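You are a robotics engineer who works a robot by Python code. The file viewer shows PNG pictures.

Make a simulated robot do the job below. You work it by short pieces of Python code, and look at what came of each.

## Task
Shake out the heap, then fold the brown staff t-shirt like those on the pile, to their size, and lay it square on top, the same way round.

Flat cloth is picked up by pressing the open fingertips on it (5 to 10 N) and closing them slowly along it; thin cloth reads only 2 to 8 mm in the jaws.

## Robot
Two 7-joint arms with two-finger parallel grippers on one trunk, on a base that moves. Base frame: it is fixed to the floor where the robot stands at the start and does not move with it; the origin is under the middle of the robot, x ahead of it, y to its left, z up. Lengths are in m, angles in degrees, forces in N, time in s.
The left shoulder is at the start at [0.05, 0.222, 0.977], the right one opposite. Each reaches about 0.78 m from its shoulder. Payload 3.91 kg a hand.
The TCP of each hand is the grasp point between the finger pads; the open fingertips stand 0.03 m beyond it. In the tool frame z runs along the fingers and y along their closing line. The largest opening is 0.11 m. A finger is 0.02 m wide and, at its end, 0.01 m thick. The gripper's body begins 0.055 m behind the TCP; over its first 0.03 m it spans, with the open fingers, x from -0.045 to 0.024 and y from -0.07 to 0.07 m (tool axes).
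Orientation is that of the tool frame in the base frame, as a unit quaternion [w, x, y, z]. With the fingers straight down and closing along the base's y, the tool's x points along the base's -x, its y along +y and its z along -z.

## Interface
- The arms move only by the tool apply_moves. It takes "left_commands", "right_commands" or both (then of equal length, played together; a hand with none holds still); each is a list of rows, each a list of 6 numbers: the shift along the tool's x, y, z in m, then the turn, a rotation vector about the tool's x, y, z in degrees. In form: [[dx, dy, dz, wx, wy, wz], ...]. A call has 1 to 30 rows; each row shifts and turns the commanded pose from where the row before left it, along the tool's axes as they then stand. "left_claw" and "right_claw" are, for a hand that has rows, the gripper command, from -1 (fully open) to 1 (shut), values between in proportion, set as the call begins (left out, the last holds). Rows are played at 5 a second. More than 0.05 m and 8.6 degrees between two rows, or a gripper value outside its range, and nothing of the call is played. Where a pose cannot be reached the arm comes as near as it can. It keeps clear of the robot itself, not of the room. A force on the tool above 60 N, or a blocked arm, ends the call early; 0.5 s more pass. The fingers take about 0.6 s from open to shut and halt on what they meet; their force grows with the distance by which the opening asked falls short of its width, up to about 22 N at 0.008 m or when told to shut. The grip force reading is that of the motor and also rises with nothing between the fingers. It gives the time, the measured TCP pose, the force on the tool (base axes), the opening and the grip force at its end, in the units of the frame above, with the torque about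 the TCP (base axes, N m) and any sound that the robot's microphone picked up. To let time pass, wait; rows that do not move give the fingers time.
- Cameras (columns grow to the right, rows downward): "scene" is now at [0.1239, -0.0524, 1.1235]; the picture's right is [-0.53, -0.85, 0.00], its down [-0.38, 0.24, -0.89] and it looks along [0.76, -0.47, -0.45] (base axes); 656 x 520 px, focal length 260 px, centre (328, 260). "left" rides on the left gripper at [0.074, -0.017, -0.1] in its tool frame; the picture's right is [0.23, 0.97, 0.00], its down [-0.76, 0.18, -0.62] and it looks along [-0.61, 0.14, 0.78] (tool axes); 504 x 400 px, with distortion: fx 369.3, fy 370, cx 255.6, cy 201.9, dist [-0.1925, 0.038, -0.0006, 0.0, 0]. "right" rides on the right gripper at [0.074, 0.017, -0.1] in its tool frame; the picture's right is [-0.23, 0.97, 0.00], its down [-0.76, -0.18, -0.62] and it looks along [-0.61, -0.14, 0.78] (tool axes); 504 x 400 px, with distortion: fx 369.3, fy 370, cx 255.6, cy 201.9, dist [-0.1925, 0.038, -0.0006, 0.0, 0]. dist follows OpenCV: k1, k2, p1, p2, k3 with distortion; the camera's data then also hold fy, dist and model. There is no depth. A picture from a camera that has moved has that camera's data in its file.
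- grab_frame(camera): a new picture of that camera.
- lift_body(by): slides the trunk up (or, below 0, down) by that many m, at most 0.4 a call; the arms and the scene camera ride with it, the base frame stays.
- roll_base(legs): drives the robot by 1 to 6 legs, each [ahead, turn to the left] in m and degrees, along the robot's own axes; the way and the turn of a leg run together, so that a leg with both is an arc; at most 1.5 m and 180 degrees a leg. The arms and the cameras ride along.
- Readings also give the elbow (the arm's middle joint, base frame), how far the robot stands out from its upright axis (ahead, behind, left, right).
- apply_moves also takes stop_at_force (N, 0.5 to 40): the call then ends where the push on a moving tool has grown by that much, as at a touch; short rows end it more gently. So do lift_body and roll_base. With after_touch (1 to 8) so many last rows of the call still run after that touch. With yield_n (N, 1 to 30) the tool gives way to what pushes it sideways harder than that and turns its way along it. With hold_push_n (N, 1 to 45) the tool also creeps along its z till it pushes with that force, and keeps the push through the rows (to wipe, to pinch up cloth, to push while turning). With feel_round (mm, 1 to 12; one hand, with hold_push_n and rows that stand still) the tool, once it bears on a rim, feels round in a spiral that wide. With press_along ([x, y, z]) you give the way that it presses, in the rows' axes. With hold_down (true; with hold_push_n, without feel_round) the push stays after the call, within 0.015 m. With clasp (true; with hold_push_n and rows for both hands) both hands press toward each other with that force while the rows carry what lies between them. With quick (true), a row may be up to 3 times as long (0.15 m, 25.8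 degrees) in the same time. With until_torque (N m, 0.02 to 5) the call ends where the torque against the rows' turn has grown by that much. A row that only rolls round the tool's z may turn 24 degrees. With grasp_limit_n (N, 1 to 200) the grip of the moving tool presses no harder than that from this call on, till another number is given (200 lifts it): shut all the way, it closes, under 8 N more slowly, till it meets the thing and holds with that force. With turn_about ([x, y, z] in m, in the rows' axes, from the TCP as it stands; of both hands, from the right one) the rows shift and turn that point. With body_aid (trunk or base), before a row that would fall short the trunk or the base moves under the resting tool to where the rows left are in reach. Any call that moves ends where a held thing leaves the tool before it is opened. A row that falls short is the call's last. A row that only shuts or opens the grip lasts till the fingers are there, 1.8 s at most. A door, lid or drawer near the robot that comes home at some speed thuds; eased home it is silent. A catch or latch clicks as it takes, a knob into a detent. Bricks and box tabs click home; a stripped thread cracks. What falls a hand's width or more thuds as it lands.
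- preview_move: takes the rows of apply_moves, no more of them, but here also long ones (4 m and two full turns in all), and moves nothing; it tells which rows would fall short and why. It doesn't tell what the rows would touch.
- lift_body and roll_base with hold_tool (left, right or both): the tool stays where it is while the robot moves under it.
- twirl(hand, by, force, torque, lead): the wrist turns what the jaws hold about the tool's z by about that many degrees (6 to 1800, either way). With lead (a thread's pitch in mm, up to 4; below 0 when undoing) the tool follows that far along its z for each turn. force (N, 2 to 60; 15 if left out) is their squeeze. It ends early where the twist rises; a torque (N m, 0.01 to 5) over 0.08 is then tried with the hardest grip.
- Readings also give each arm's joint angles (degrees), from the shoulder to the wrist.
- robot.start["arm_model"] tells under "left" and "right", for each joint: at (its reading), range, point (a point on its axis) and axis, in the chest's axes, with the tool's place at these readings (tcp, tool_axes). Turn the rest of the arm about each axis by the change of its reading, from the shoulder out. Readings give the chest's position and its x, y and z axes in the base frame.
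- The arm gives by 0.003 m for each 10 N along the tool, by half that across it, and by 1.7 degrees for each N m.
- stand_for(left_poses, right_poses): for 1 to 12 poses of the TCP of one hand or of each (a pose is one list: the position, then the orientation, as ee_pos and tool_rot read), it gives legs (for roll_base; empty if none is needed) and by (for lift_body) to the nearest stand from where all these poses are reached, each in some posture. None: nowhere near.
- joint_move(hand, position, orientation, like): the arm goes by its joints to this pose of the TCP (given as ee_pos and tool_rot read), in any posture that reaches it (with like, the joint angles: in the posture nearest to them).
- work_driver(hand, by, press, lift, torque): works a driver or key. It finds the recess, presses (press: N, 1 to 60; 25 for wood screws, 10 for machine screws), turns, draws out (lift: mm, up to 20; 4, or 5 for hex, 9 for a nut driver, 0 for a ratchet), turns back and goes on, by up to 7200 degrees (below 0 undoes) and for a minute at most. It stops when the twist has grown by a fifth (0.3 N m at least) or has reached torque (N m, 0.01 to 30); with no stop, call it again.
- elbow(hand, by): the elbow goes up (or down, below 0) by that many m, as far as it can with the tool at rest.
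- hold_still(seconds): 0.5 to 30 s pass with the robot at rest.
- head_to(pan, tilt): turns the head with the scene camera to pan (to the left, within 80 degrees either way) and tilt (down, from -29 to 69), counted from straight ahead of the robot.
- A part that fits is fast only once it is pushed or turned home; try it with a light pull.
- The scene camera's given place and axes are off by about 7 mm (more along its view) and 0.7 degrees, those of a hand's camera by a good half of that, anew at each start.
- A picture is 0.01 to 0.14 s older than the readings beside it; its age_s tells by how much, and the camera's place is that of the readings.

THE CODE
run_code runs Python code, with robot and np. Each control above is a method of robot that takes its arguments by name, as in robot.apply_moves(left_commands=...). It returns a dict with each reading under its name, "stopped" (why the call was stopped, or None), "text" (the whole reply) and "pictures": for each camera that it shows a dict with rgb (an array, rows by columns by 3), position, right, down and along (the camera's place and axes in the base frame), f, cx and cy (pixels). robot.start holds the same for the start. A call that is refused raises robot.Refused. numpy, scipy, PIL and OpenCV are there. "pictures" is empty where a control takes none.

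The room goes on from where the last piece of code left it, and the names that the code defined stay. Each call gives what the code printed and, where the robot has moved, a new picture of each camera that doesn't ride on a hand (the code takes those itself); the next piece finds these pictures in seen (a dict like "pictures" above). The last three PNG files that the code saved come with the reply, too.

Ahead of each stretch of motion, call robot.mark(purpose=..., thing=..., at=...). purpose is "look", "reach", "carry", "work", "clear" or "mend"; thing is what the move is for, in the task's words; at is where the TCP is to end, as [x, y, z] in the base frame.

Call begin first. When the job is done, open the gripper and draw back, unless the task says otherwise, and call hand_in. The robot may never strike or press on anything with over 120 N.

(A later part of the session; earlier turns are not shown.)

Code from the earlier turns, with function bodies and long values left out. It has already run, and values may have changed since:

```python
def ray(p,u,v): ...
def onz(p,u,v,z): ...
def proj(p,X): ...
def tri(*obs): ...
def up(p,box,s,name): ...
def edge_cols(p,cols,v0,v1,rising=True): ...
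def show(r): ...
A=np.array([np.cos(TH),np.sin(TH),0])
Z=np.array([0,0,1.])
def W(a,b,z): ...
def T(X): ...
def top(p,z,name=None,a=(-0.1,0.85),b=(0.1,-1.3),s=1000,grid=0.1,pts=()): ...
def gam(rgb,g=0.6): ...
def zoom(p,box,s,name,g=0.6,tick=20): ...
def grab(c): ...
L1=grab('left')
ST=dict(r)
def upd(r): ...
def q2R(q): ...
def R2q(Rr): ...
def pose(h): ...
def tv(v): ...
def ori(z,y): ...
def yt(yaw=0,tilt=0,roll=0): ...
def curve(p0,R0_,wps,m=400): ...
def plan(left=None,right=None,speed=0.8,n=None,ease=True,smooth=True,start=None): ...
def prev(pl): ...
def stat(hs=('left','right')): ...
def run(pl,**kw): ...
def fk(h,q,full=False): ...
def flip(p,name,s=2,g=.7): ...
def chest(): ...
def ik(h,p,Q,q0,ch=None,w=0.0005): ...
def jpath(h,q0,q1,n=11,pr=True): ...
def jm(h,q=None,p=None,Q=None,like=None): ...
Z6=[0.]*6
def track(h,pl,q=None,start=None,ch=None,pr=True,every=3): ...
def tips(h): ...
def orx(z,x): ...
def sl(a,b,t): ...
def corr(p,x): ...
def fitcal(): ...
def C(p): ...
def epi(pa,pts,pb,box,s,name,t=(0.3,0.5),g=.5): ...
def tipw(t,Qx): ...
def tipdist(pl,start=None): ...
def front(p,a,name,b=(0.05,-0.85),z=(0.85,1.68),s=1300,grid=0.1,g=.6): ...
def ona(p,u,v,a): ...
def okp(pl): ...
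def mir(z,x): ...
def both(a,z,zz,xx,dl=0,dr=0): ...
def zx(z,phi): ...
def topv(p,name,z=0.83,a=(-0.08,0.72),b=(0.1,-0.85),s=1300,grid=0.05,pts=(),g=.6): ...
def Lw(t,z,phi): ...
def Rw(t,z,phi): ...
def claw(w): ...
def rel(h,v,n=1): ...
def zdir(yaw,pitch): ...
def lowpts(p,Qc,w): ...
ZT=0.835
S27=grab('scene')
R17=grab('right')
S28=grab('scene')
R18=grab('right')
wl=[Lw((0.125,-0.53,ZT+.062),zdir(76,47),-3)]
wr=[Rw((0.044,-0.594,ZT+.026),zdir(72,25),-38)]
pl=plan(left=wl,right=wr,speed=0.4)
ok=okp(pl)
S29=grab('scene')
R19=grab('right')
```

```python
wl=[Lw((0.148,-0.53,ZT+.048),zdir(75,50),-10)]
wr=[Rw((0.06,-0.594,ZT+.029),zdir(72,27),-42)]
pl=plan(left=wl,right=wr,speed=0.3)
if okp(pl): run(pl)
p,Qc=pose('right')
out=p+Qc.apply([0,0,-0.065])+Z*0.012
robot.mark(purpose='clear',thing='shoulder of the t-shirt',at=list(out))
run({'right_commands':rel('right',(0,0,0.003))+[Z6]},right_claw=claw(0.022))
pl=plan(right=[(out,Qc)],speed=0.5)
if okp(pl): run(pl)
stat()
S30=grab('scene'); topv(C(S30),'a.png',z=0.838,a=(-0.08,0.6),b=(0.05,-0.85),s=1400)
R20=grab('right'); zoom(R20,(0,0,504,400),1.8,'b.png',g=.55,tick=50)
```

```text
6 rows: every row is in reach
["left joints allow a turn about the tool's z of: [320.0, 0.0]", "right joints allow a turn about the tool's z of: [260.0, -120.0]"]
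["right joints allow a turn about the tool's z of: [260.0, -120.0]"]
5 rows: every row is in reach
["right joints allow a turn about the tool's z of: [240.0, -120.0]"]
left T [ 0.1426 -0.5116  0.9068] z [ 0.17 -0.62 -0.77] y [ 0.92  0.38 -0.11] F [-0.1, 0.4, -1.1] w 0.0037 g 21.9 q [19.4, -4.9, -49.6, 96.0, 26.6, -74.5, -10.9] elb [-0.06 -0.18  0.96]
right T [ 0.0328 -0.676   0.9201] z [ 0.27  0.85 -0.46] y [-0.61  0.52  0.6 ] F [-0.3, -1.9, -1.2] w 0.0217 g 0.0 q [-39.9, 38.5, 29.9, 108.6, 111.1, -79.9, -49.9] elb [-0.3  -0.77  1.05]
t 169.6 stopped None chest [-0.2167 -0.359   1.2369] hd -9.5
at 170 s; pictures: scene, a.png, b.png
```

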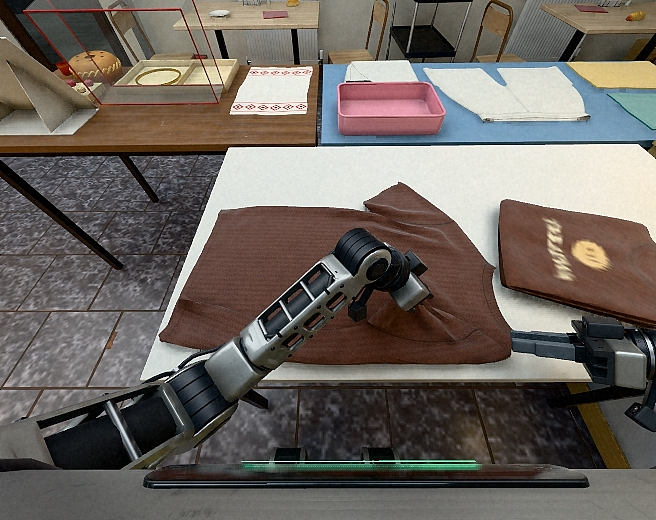

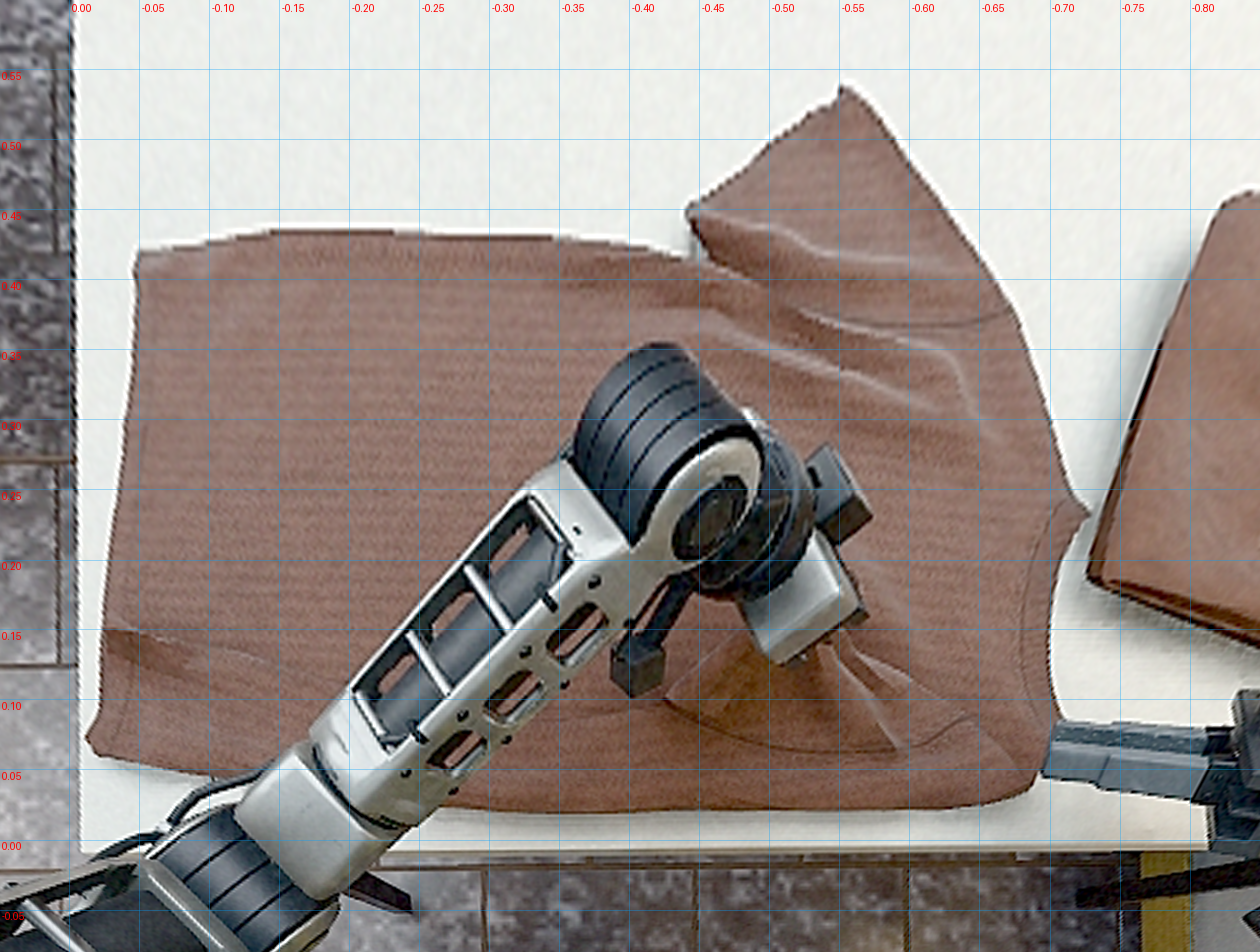

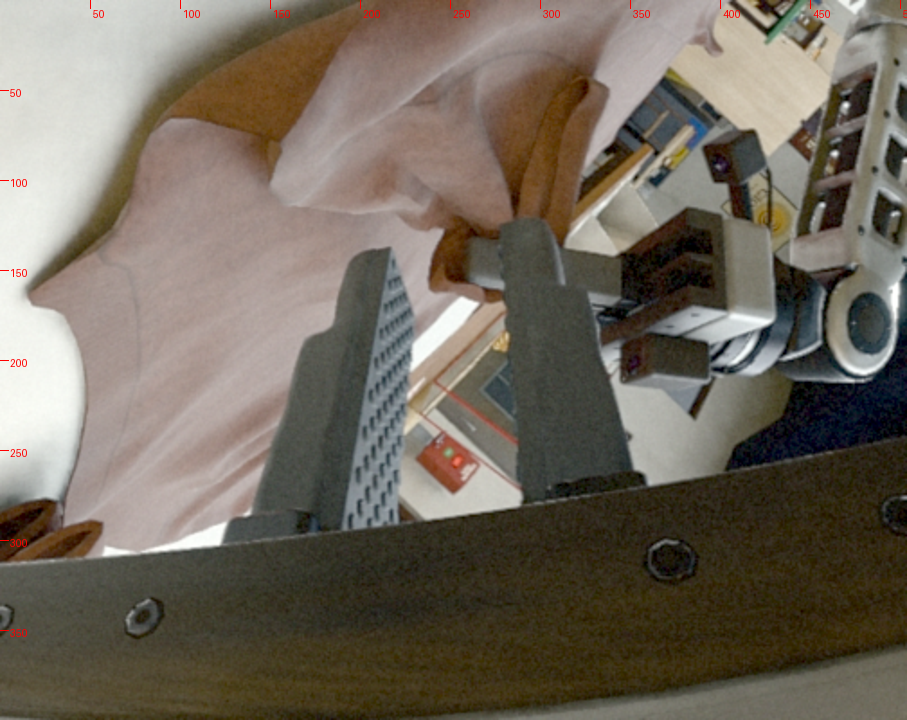

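```python
wl=[Lw((0.185,-0.55,ZT+.032),zdir(70,48),-35)]
print(lowpts(*wl[0],0.025))
robot.mark(purpose='work',thing='fold the near side and sleeve of the t-shirt in',at=list(wl[0][0]))
pl=plan(left=wl,speed=0.45)
if okp(pl): run(pl)
stat(['left'])
S31=grab('scene'); topv(C(S31),'a.png',z=0.838,a=(-0.08,0.6),b=(0.05,-0.85),s=1400)
R21=grab('right'); zoom(R21,(0,0,504,400),1.8,'b.png',g=.55,tick=50)
```

```text
[array([ 0.192, -0.531,  0.853]), array([ 0.191, -0.44 ,  0.89 ]), array([ 0.111, -0.416,  0.879])]
10 rows: every row is in reach
["left joints allow a turn about the tool's z of: [340.0, 0.0]"]
left T [ 0.1781 -0.5306  0.8886] z [ 0.22 -0.63 -0.75] y [ 0.62  0.68 -0.39] F [0.3, 0.2, -1.4] w 0.0037 g 22.3 q [23.3, -7.4, -50.2, 85.1, 26.4, -65.5, 16.8] elb [-0.04 -0.19  0.97]
t 172.0 stopped None chest [-0.2166 -0.359   1.2374] hd -9.5
at 172 s; pictures: scene, a.png, b.png
```

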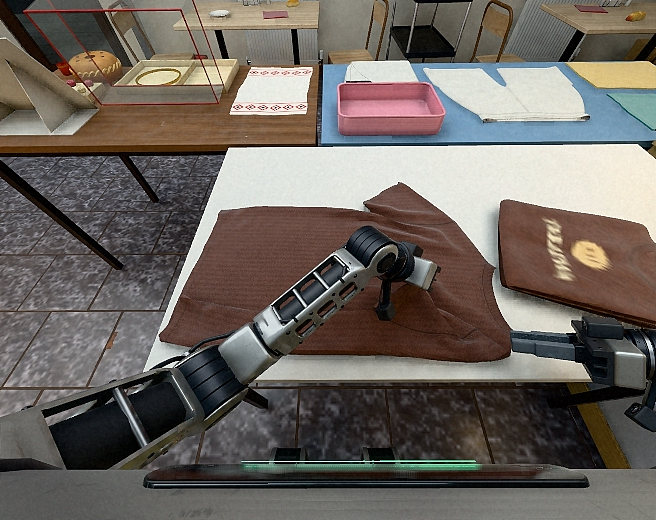

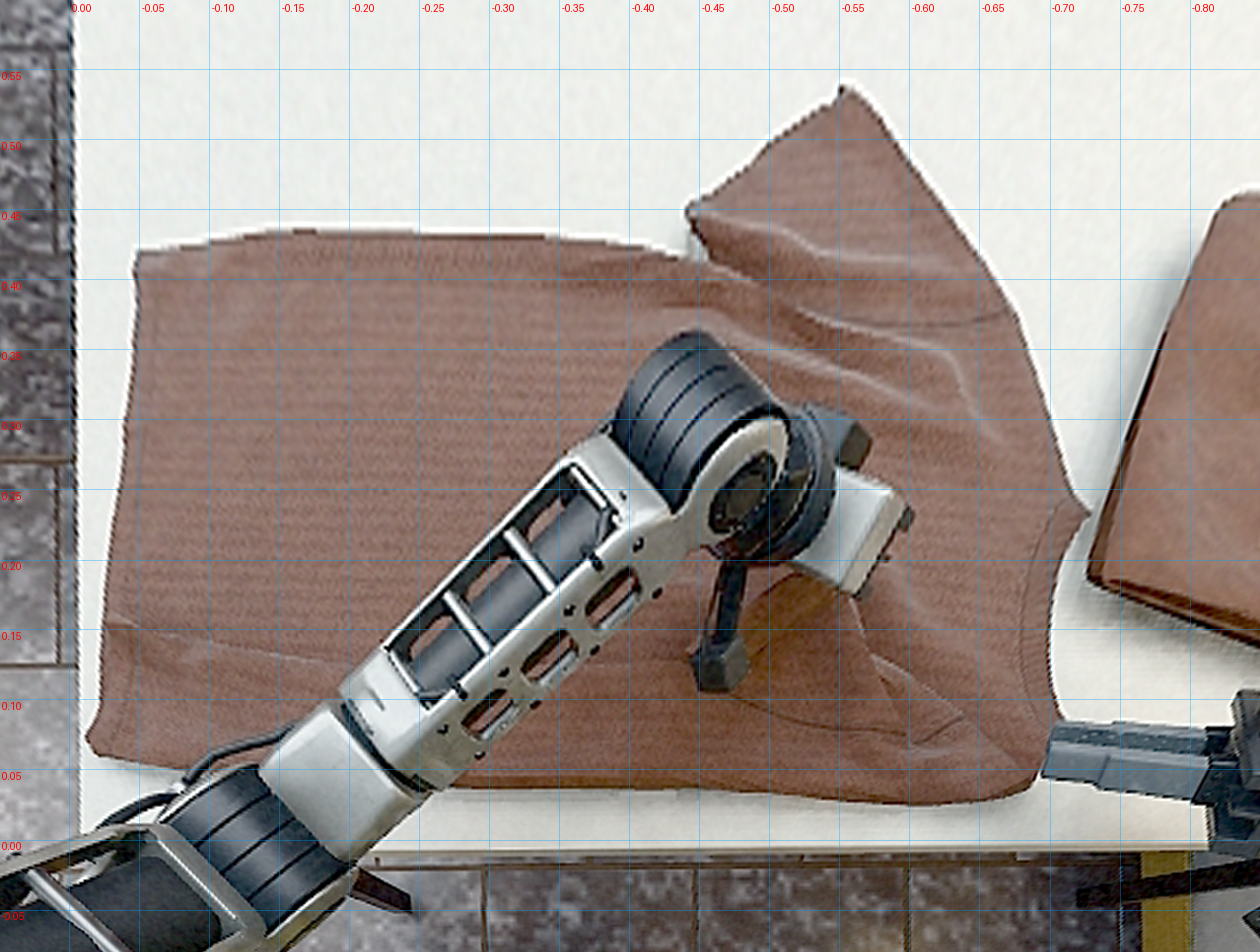

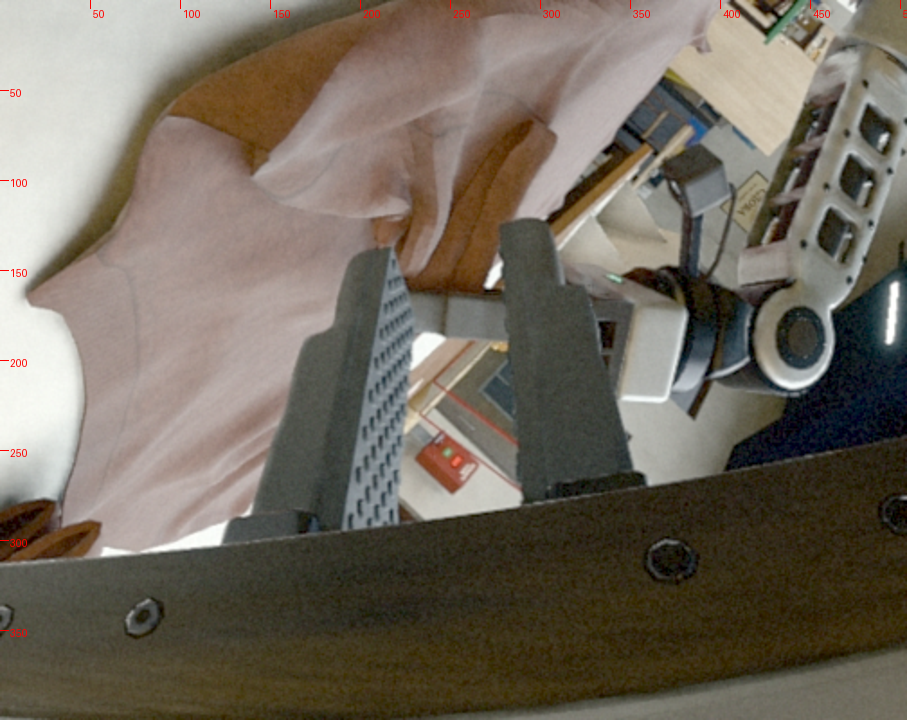

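```python
p,Qc=pose('left')
out=p+Qc.apply([0,0,-0.05])+Z*0.02+A*0.012
robot.mark(purpose='clear',thing='near sleeve of the t-shirt',at=list(out))
run({'left_commands':rel('left',(0.004,0,0.003))+[Z6]},left_claw=claw(0.025))
run(plan(left=[(out,Qc)],speed=0.5))
S32=grab('scene'); topv(C(S32),'a.png',z=0.838,a=(-0.08,0.6),b=(0.05,-0.85),s=1400)
R22=grab('right'); zoom(R22,(0,0,504,400),1.8,'b.png',g=.55,tick=50)
QH=yt(-45,30); QT=yt(0,42)
pH=tipw((0.395,-0.07,ZT+0.07),QH); pT=tipw((0.48,-0.555,ZT+0.07),QT)
gH=tipw((0.405,-0.06,ZT+0.005),QH); gT=tipw((0.51,-0.553,ZT+0.005),QT)
wl=[tipw((0.26,-0.3,ZT+0.14),sl(Qc,QH,0.5)),pH]; wr=[tipw((0.2,-0.62,ZT+0.2),sl(pose('right')[1],QT,0.55)),pT]
pl=plan(left=wl,right=wr); okp(pl); track('left',pl); track('right',pl)
okp(plan(left=wl+[gH],right=wr+[gT])); print(lowpts(*gT,0.07))
```

```text
["left joints allow a turn about the tool's z of: [350.0, 0.0]"]
["left joints allow a turn about the tool's z of: [360.0, -10.0]"]
16 rows: every row is in reach
0 [ 26.  -3. -46.  99.  30. -78.  19.] 0.0 0.0 [-0.03 -0.16  0.98]
3 [ 30.   9. -37. 108.  40. -88.  13.] 0.0 0.0 [-0.01 -0.1   0.99]
6 [ 33.  20. -28. 107.  50. -91.   3.] 0.0 0.0 [-0.   -0.04  1.01]
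9 [ 35.  28. -23.  97.  55. -89. -12.] 0.0 0.0 [-0.   -0.    1.03]
12 [ 39.  31. -21.  80.  57. -83. -29.] 0.0 0.0 [0.01 0.01 1.05]
15 [ 45.  30. -22.  60.  57. -77. -44.] 0.0 0.0 [0.03 0.01 1.07]
0 [-41.  39.  32. 112. 110. -78. -46.] 0.0 0.0 [-0.3  -0.78  1.06]
3 [-36.  48.  36. 128.  99. -67. -15.] 0.0 0.0 [-0.26 -0.81  1.07]
6 [-12.  66.  13. 131.  75. -59.  20.] 0.0 0.0 [-0.17 -0.85  1.12]
9 [ 24.  50. -18. 118.  52. -73.  28.] 0.0 0.0 [-0.07 -0.8   1.07]
12 [ 39.  32. -32.  93.  32. -71.  28.] 0.0 0.0 [ 0.01 -0.73  1.05]
15 [ 48.  17. -39.  61.  21. -57.  27.] 0.0 0.0 [ 0.06 -0.65  1.06]
18 rows: every row is in reach
[array([ 0.503, -0.588,  0.833]), array([ 0.435, -0.623,  0.887]), array([ 0.363, -0.593,  0.856])]
at 174 s; pictures: scene, a.png, b.png
```

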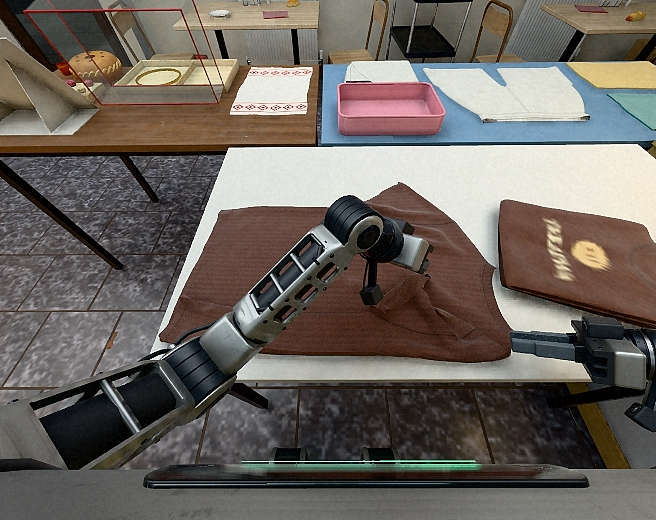

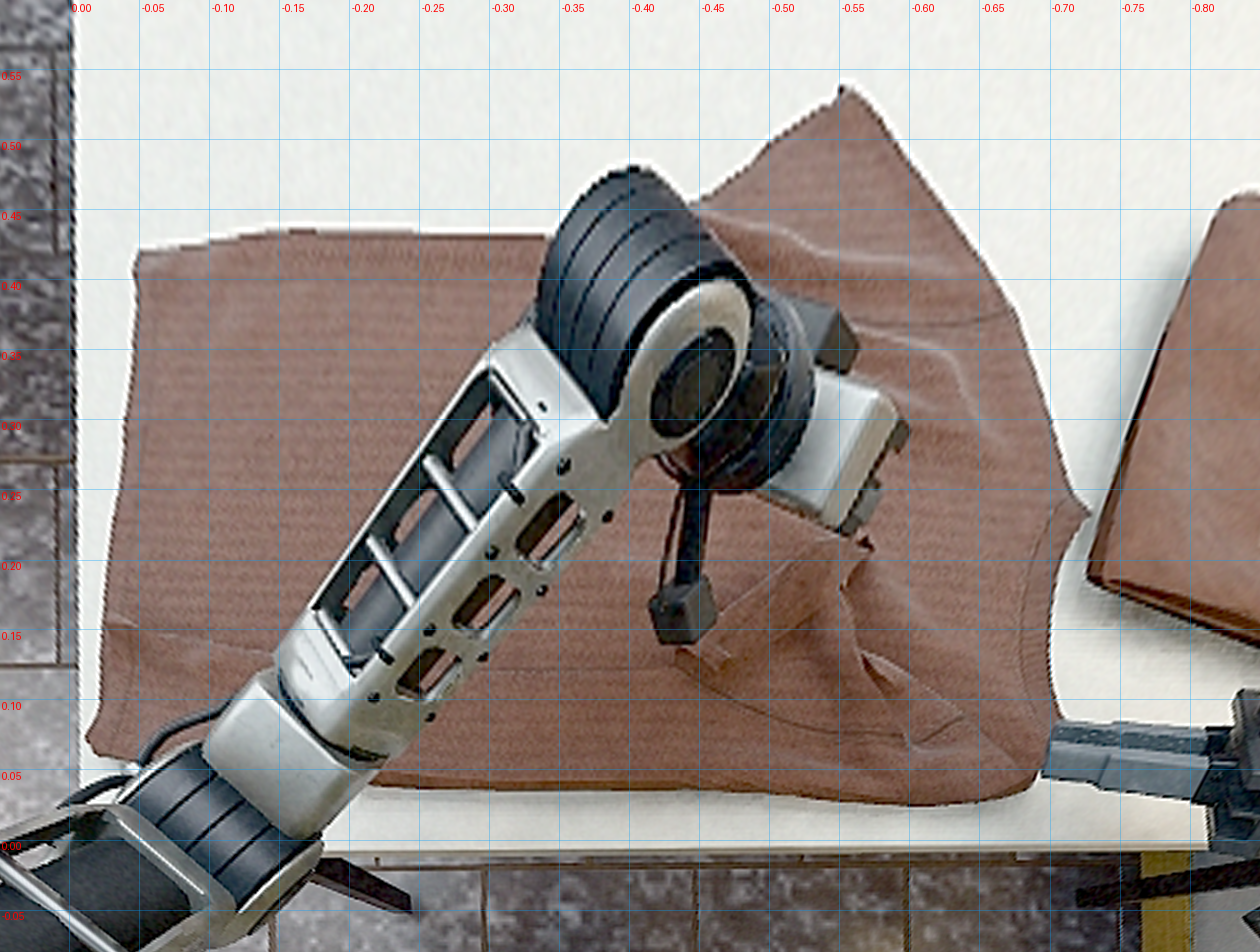

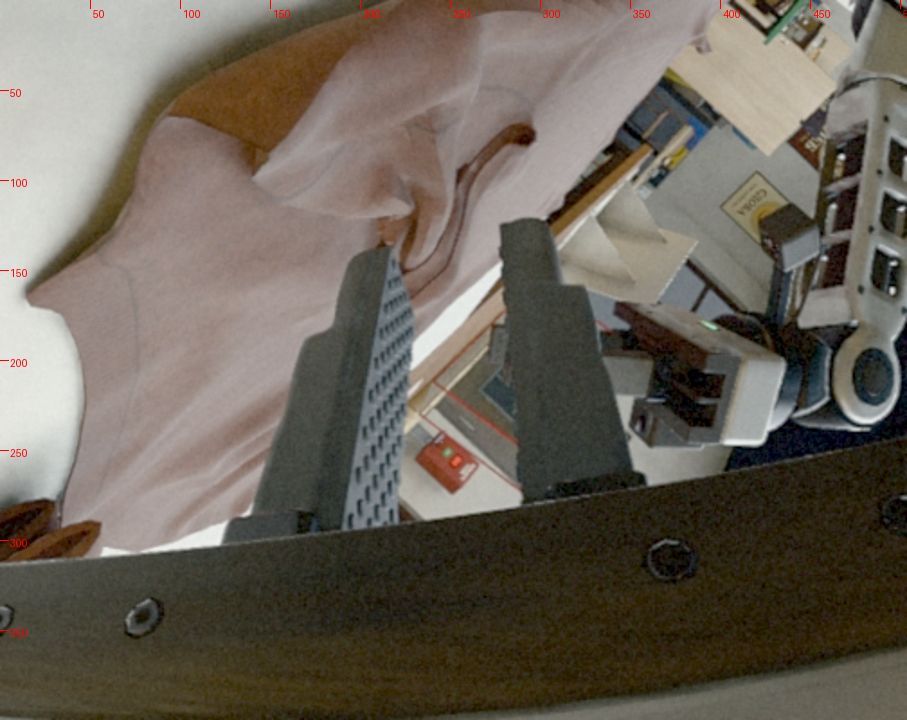

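```python
Qc=pose('left')[1]; Qr=pose('right')[1]
wl=[tipw((0.22,-0.43,ZT+0.13),sl(Qc,QH,0.2)),tipw((0.29,-0.25,ZT+0.14),sl(Qc,QH,0.6)),pH]
wr=[tipw((0.08,-0.645,ZT+0.16),sl(Qr,QT,0.25)),tipw((0.26,-0.61,ZT+0.19),sl(Qr,QT,0.7)),pT]
pl=plan(left=wl,right=wr)
robot.mark(purpose='reach',thing='far hem corner and far sleeve of the t-shirt',at=list(gT[0]))
if okp(pl): run(pl,left_claw=claw(0.055),right_claw=claw(0.075))
stat()
S33=grab('scene'); topv(C(S33),'a.png',z=0.838,a=(-0.08,0.6),b=(0.05,-0.85),s=1400)
R23=grab('right'); zoom(R23,(0,0,504,400),2,'b.png',g=.55,tick=20)
L18=grab('left'); zoom(L18,(0,0,504,400),2,'c.png',g=.55,tick=20)
```

```text
16 rows: every row is in reach
["left joints allow a turn about the tool's z of: [130.0, -260.0]", "right joints allow a turn about the tool's z of: [190.0, -250.0]"]
left T [ 0.3846 -0.06    0.9295] z [ 0.35 -0.36 -0.87] y [ 0.71  0.7  -0.  ] F [0.1, 0.3, -1.0] w 0.0547 g 0.0 q [45.2, 30.0, -22.4, 60.4, 57.8, -76.7, -44.0] elb [0.03 0.01 1.07]
right T [ 0.4608 -0.5553  0.9283] z [ 0.67  0.   -0.74] y [-0.01  1.    0.  ] F [-0.5, -0.9, 2.2] w 0.0748 g 0.1 q [50.2, 18.3, -42.8, 60.0, 23.0, -55.6, 29.2] elb [ 0.06 -0.66  1.06]
t 178.4 stopped None chest [-0.2166 -0.3592  1.2372] hd -9.5
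at 178 s; pictures: scene, a.png, b.png, c.png
```

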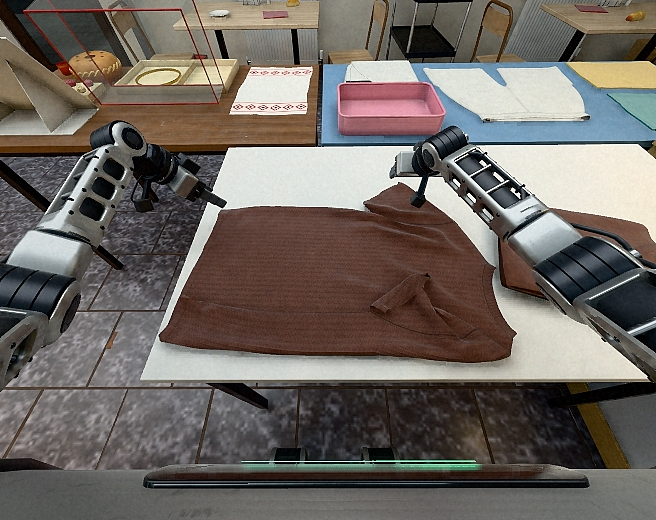

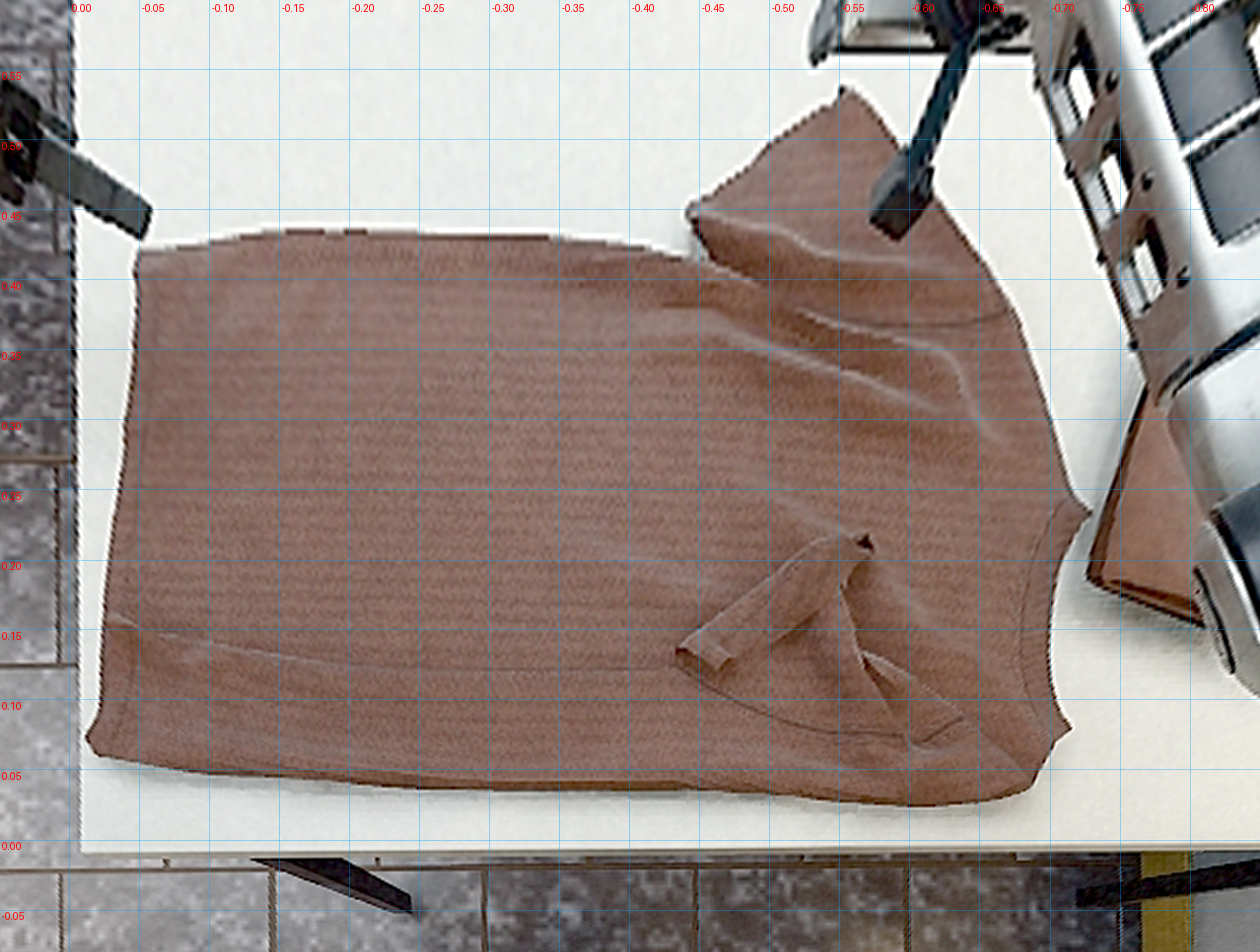

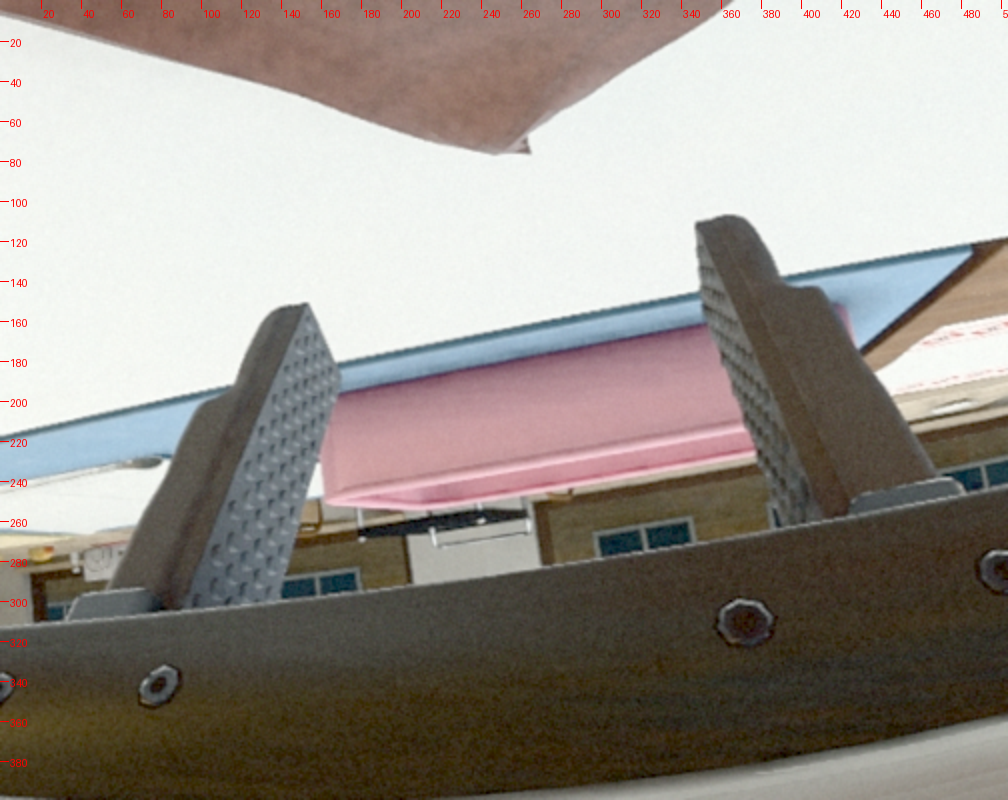

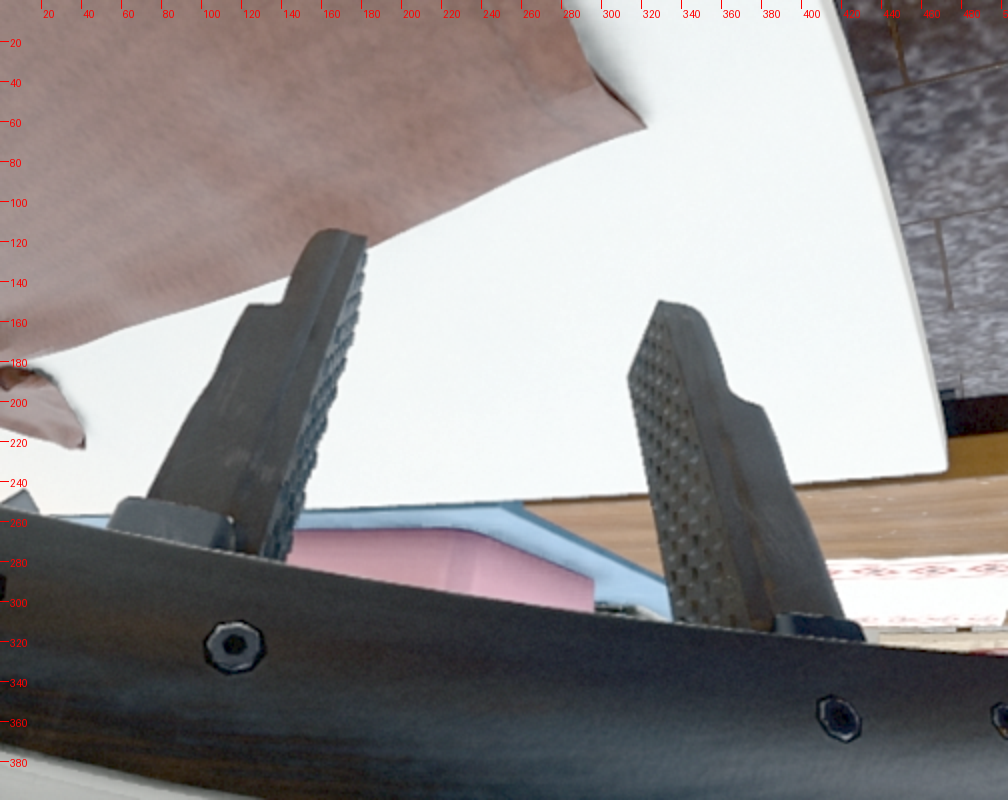

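```python
c=C(S33)
for nm,obs in dict(H2=[(L18,323,63),(c,218.5,211)],T2=[(R23,264,75),(L18,41,222)],T2b=[(R23,264,75),(c,398.5,182)],cor=[(L18,473,234),(c,227.5,147)],cor2=[(L18,473,234),(L1,503-193.5,399-134)]).items():
    X,e=tri(*obs); print(nm,T(X),np.round(e,4))
for z in(0.83,0.838): print(z,T(onz(L18,323,63,z)),T(onz(R23,264,75,z)),T(onz(R23,245,76,z)))
topv(L18,'a.png',z=0.838,a=(0.33,0.5),b=(0.02,-0.2),s=4000,grid=0.02)
topv(R23,'b.png',z=0.838,a=(0.44,0.6),b=(-0.45,-0.67),s=4000,grid=0.02)
```

```text
H2 [ 0.4103 -0.0495  0.8484] [0.0036 0.0036]
T2 [ 0.5133 -0.5475  0.8539] [0.0034 0.0034]
T2b [ 0.5182 -0.5468  0.8538] [0.0015 0.0015]
cor [ 0.7077 -0.0046  0.8468] [0.0006 0.0006]
cor2 [ 0.7261 -0.0055  0.8411] [0.0006 0.0006]
0.83 [ 0.4325 -0.0594  0.83  ] [ 0.5639 -0.5502  0.83  ] [ 0.5596 -0.5625  0.83  ]
0.838 [ 0.425  -0.0557  0.838 ] [ 0.5493 -0.5494  0.838 ] [ 0.5453 -0.5609  0.838 ]
at 178 s; pictures: a.png, b.png
```

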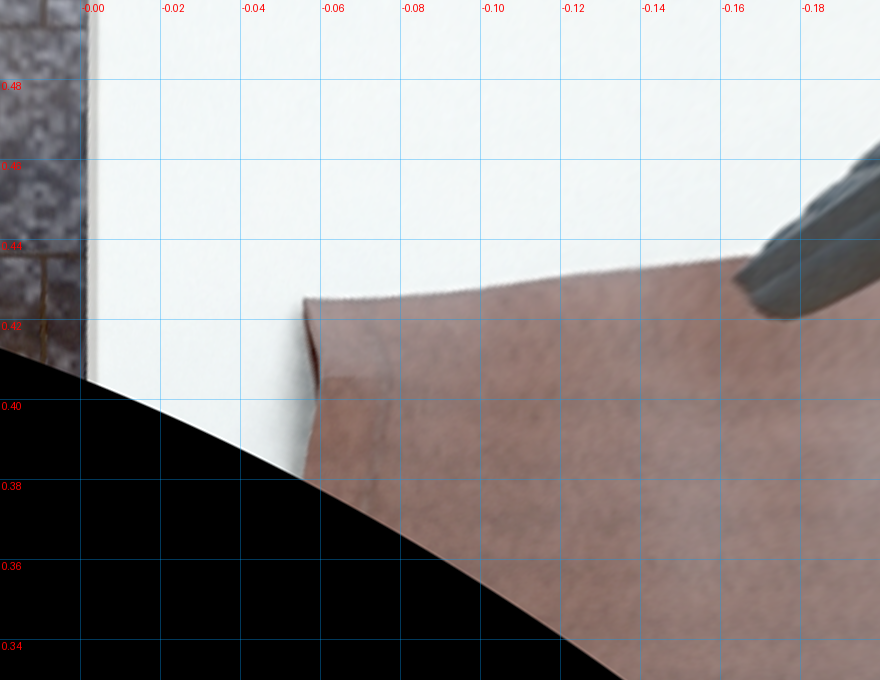

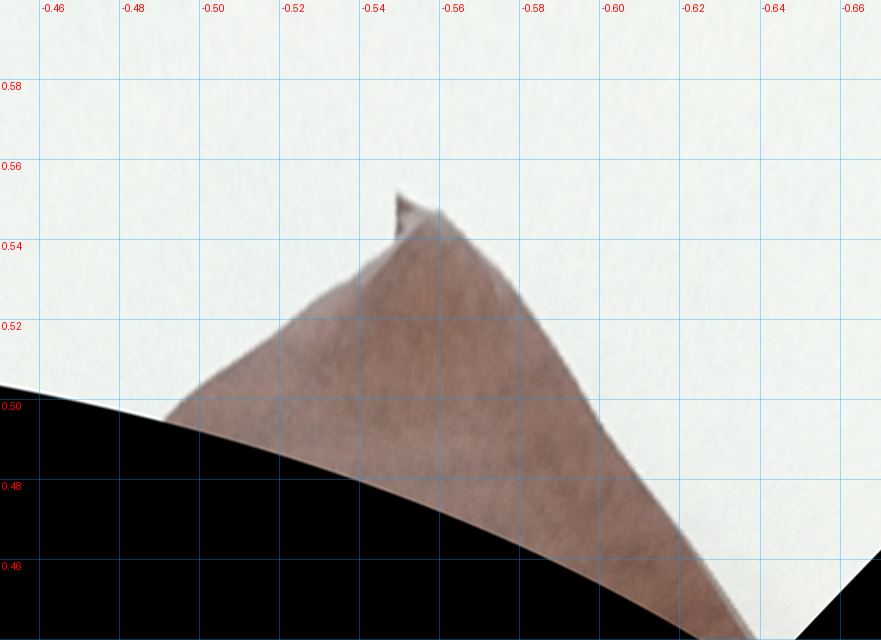

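```python
ZT=0.84
gH=tipw((0.407,-0.060,0.854),QH); gT=tipw((0.505,-0.552,0.857),QT)
print(lowpts(*gH,0.055),lowpts(*gT,0.075))
pl=plan(left=[tipw((0.405,-0.061,0.875),QH),gH],right=[tipw((0.502,-0.552,0.88),QT),gT],speed=0.45)
if okp(pl): run(pl)
stat()
r=run({'left_commands':[Z6]*5,'right_commands':[Z6]*5},hold_push_n=6,press_along=[0.59,0,0.81])
stat()
for h in('left','right'): print(lowpts(*pose(h),ST[h+'_width'])[0])
R24=grab('right'); zoom(R24,(0,0,504,400),2,'b.png',g=.55,tick=20)
L19=grab('left'); zoom(L19,(0,0,504,400),2,'c.png',g=.55,tick=20)
```

```text
[array([ 0.381, -0.073,  0.849]), array([ 0.313, -0.065,  0.916]), array([0.279, 0.011, 0.9  ])] [array([ 0.498, -0.589,  0.85 ]), array([ 0.43 , -0.622,  0.904]), array([ 0.358, -0.592,  0.873])]
5 rows: every row is in reach
["left joints allow a turn about the tool's z of: [120.0, -250.0]", "right joints allow a turn about the tool's z of: [190.0, -220.0]"]
left T [ 0.3963 -0.0488  0.8797] z [ 0.35 -0.35 -0.87] y [ 0.7   0.71 -0.  ] F [0.7, -0.1, 0.4] w 0.0547 g 0.1 q [47.1, 26.3, -22.8, 46.0, 57.7, -69.5, -52.9] elb [ 0.04 -0.01  1.07]
right T [ 0.484  -0.5524  0.8787] z [ 0.67 -0.   -0.74] y [0. 1. 0.] F [-0.4, -1.8, 3.0] w 0.0748 g 0.1 q [53.7, 10.4, -43.2, 38.4, 22.8, -42.3, 25.0] elb [ 0.08 -0.62  1.07]
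t 179.8 stopped None chest [-0.2166 -0.359   1.2372] hd -9.5
["left joints allow a turn about the tool's z of: [120.0, -240.0]", "right joints allow a turn about the tool's z of: [180.0, -220.0]"]
left T [ 0.3958 -0.0484  0.8729] z [ 0.36 -0.36 -0.86] y [ 0.71  0.71 -0.  ] F [0.1, -0.5, 5.9] w 0.0548 g 0.2 q [47.1, 25.8, -22.5, 44.2, 58.1, -68.4, -54.3] elb [ 0.04 -0.01  1.07]
right T [ 0.4841 -0.5526  0.8756] z [ 0.67 -0.   -0.74] y [0. 1. 0.] F [0.0, -1.7, 1.8] w 0.0748 g 0.0 q [53.9, 9.9, -43.2, 36.9, 22.9, -41.3, 24.7] elb [ 0.08 -0.62  1.08]
t 181.1 stopped None chest [-0.2173 -0.3594  1.2373] hd -9.5
[ 0.427 -0.027  0.842]
[ 0.497 -0.6    0.847]
at 181 s; pictures: scene, b.png, c.png
```

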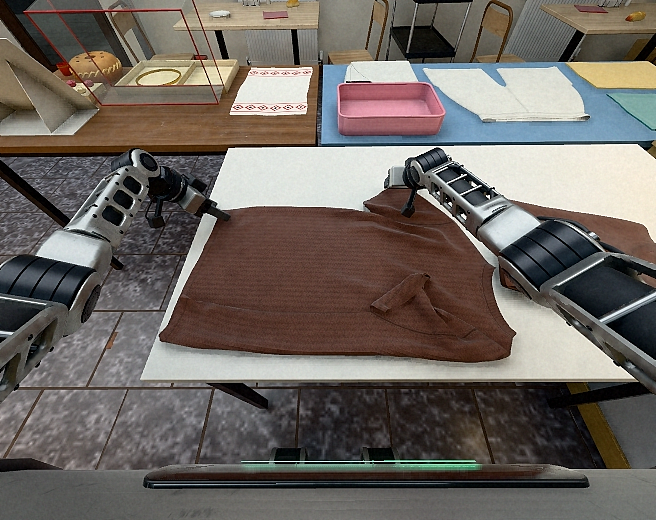

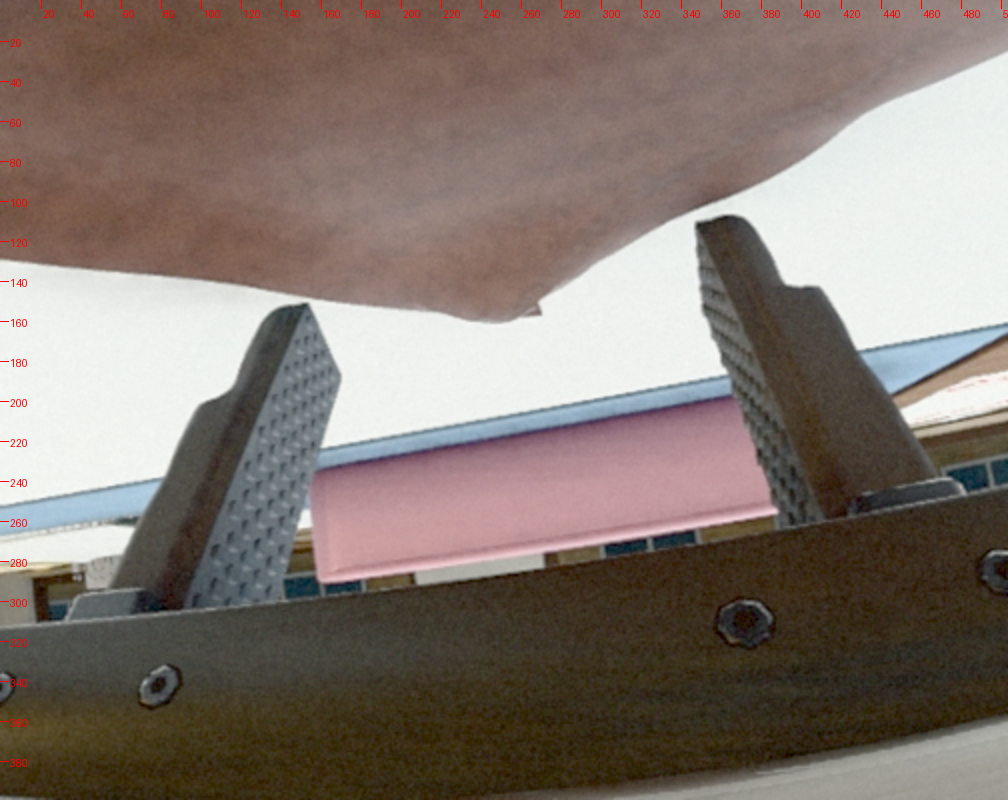

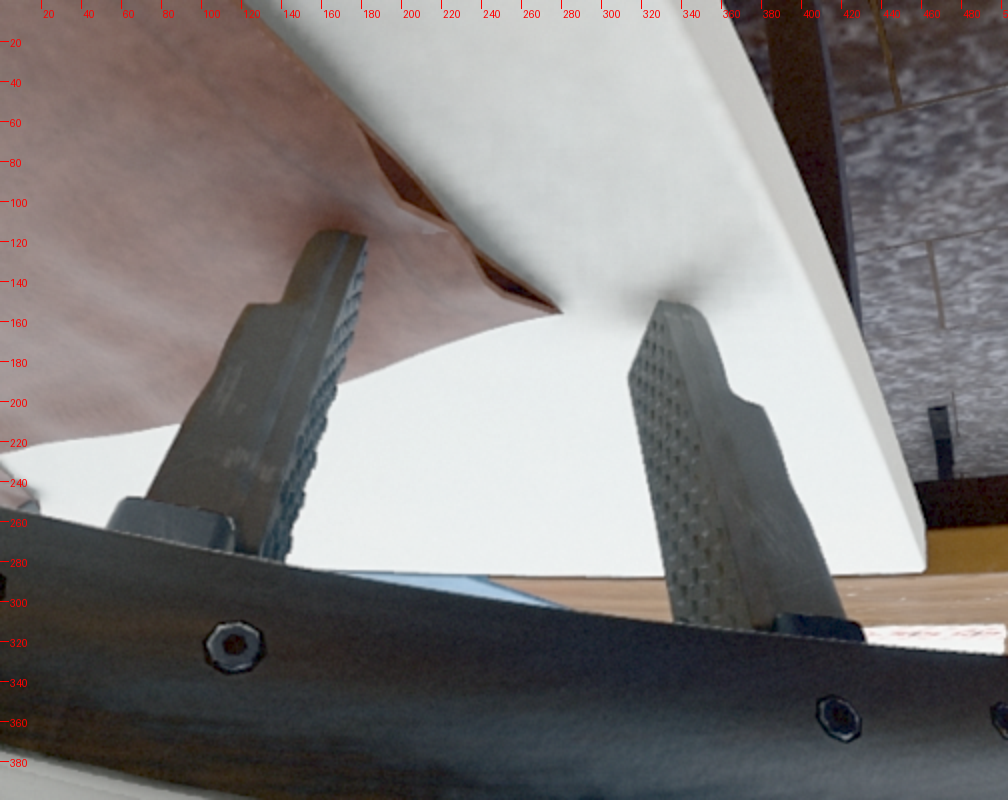

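```python
ZT=0.843
run({'right_commands':rel('right',(-0.013,0,0.001))+rel('right',(0,0,-0.008))+[Z6]})
stat(['right']); print(lowpts(*pose('right'),0.075)[0])
R25=grab('right'); zoom(R25,(0,0,504,400),1.6,'a.png',g=.55,tick=20)
if ST['right_force'][2]>4.5:
    robot.mark(purpose='reach',thing='far hem corner and far sleeve of the t-shirt',at=list(pose('right')[0]))
    run({'left_commands':[[0,-0.003,0,0,0,0]]*4+[Z6]*3,'right_commands':[Z6]*7},left_claw=1,right_claw=1,grasp_limit_n=22)
    stat()
    R26=grab('right'); zoom(R26,(0,0,504,400),1.8,'b.png',g=.55,tick=20)
    L20=grab('left'); zoom(L20,(0,0,504,400),1.8,'c.png',g=.55,tick=20)
```

```text
["right joints allow a turn about the tool's z of: [190.0, -230.0]"]
right T [ 0.4721 -0.552   0.871 ] z [ 0.67 -0.   -0.74] y [0. 1. 0.] F [-0.7, -1.4, 5.3] w 0.0746 g 0.1 q [50.9, 12.0, -43.2, 43.0, 21.5, -43.6, 27.0] elb [ 0.07 -0.63  1.06]
t 181.8 stopped None chest [-0.2175 -0.359   1.2373] hd -9.5
[ 0.485 -0.599  0.842]
["left joints allow a turn about the tool's z of: [120.0, -260.0]", "right joints allow a turn about the tool's z of: [190.0, -230.0]"]
left T [ 0.3875 -0.0562  0.8731] z [ 0.36 -0.35 -0.86] y [0.7  0.71 0.  ] F [3.0, 0.2, 5.7] w 0.0026 g 21.7 q [44.3, 26.7, -22.7, 50.0, 57.4, -69.0, -50.9] elb [ 0.03 -0.01  1.06]
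right T [ 0.4718 -0.5513  0.8711] z [ 0.67 -0.01 -0.74] y [ 0.01  1.   -0.  ] F [-0.6, -1.5, 5.5] w 0.0053 g 12.4 q [50.8, 11.9, -43.2, 43.2, 20.8, -43.8, 27.6] elb [ 0.07 -0.63  1.06]
t 183.6 stopped None chest [-0.2175 -0.359   1.2373] hd -9.5
at 184 s; pictures: scene, a.png, b.png, c.png
```

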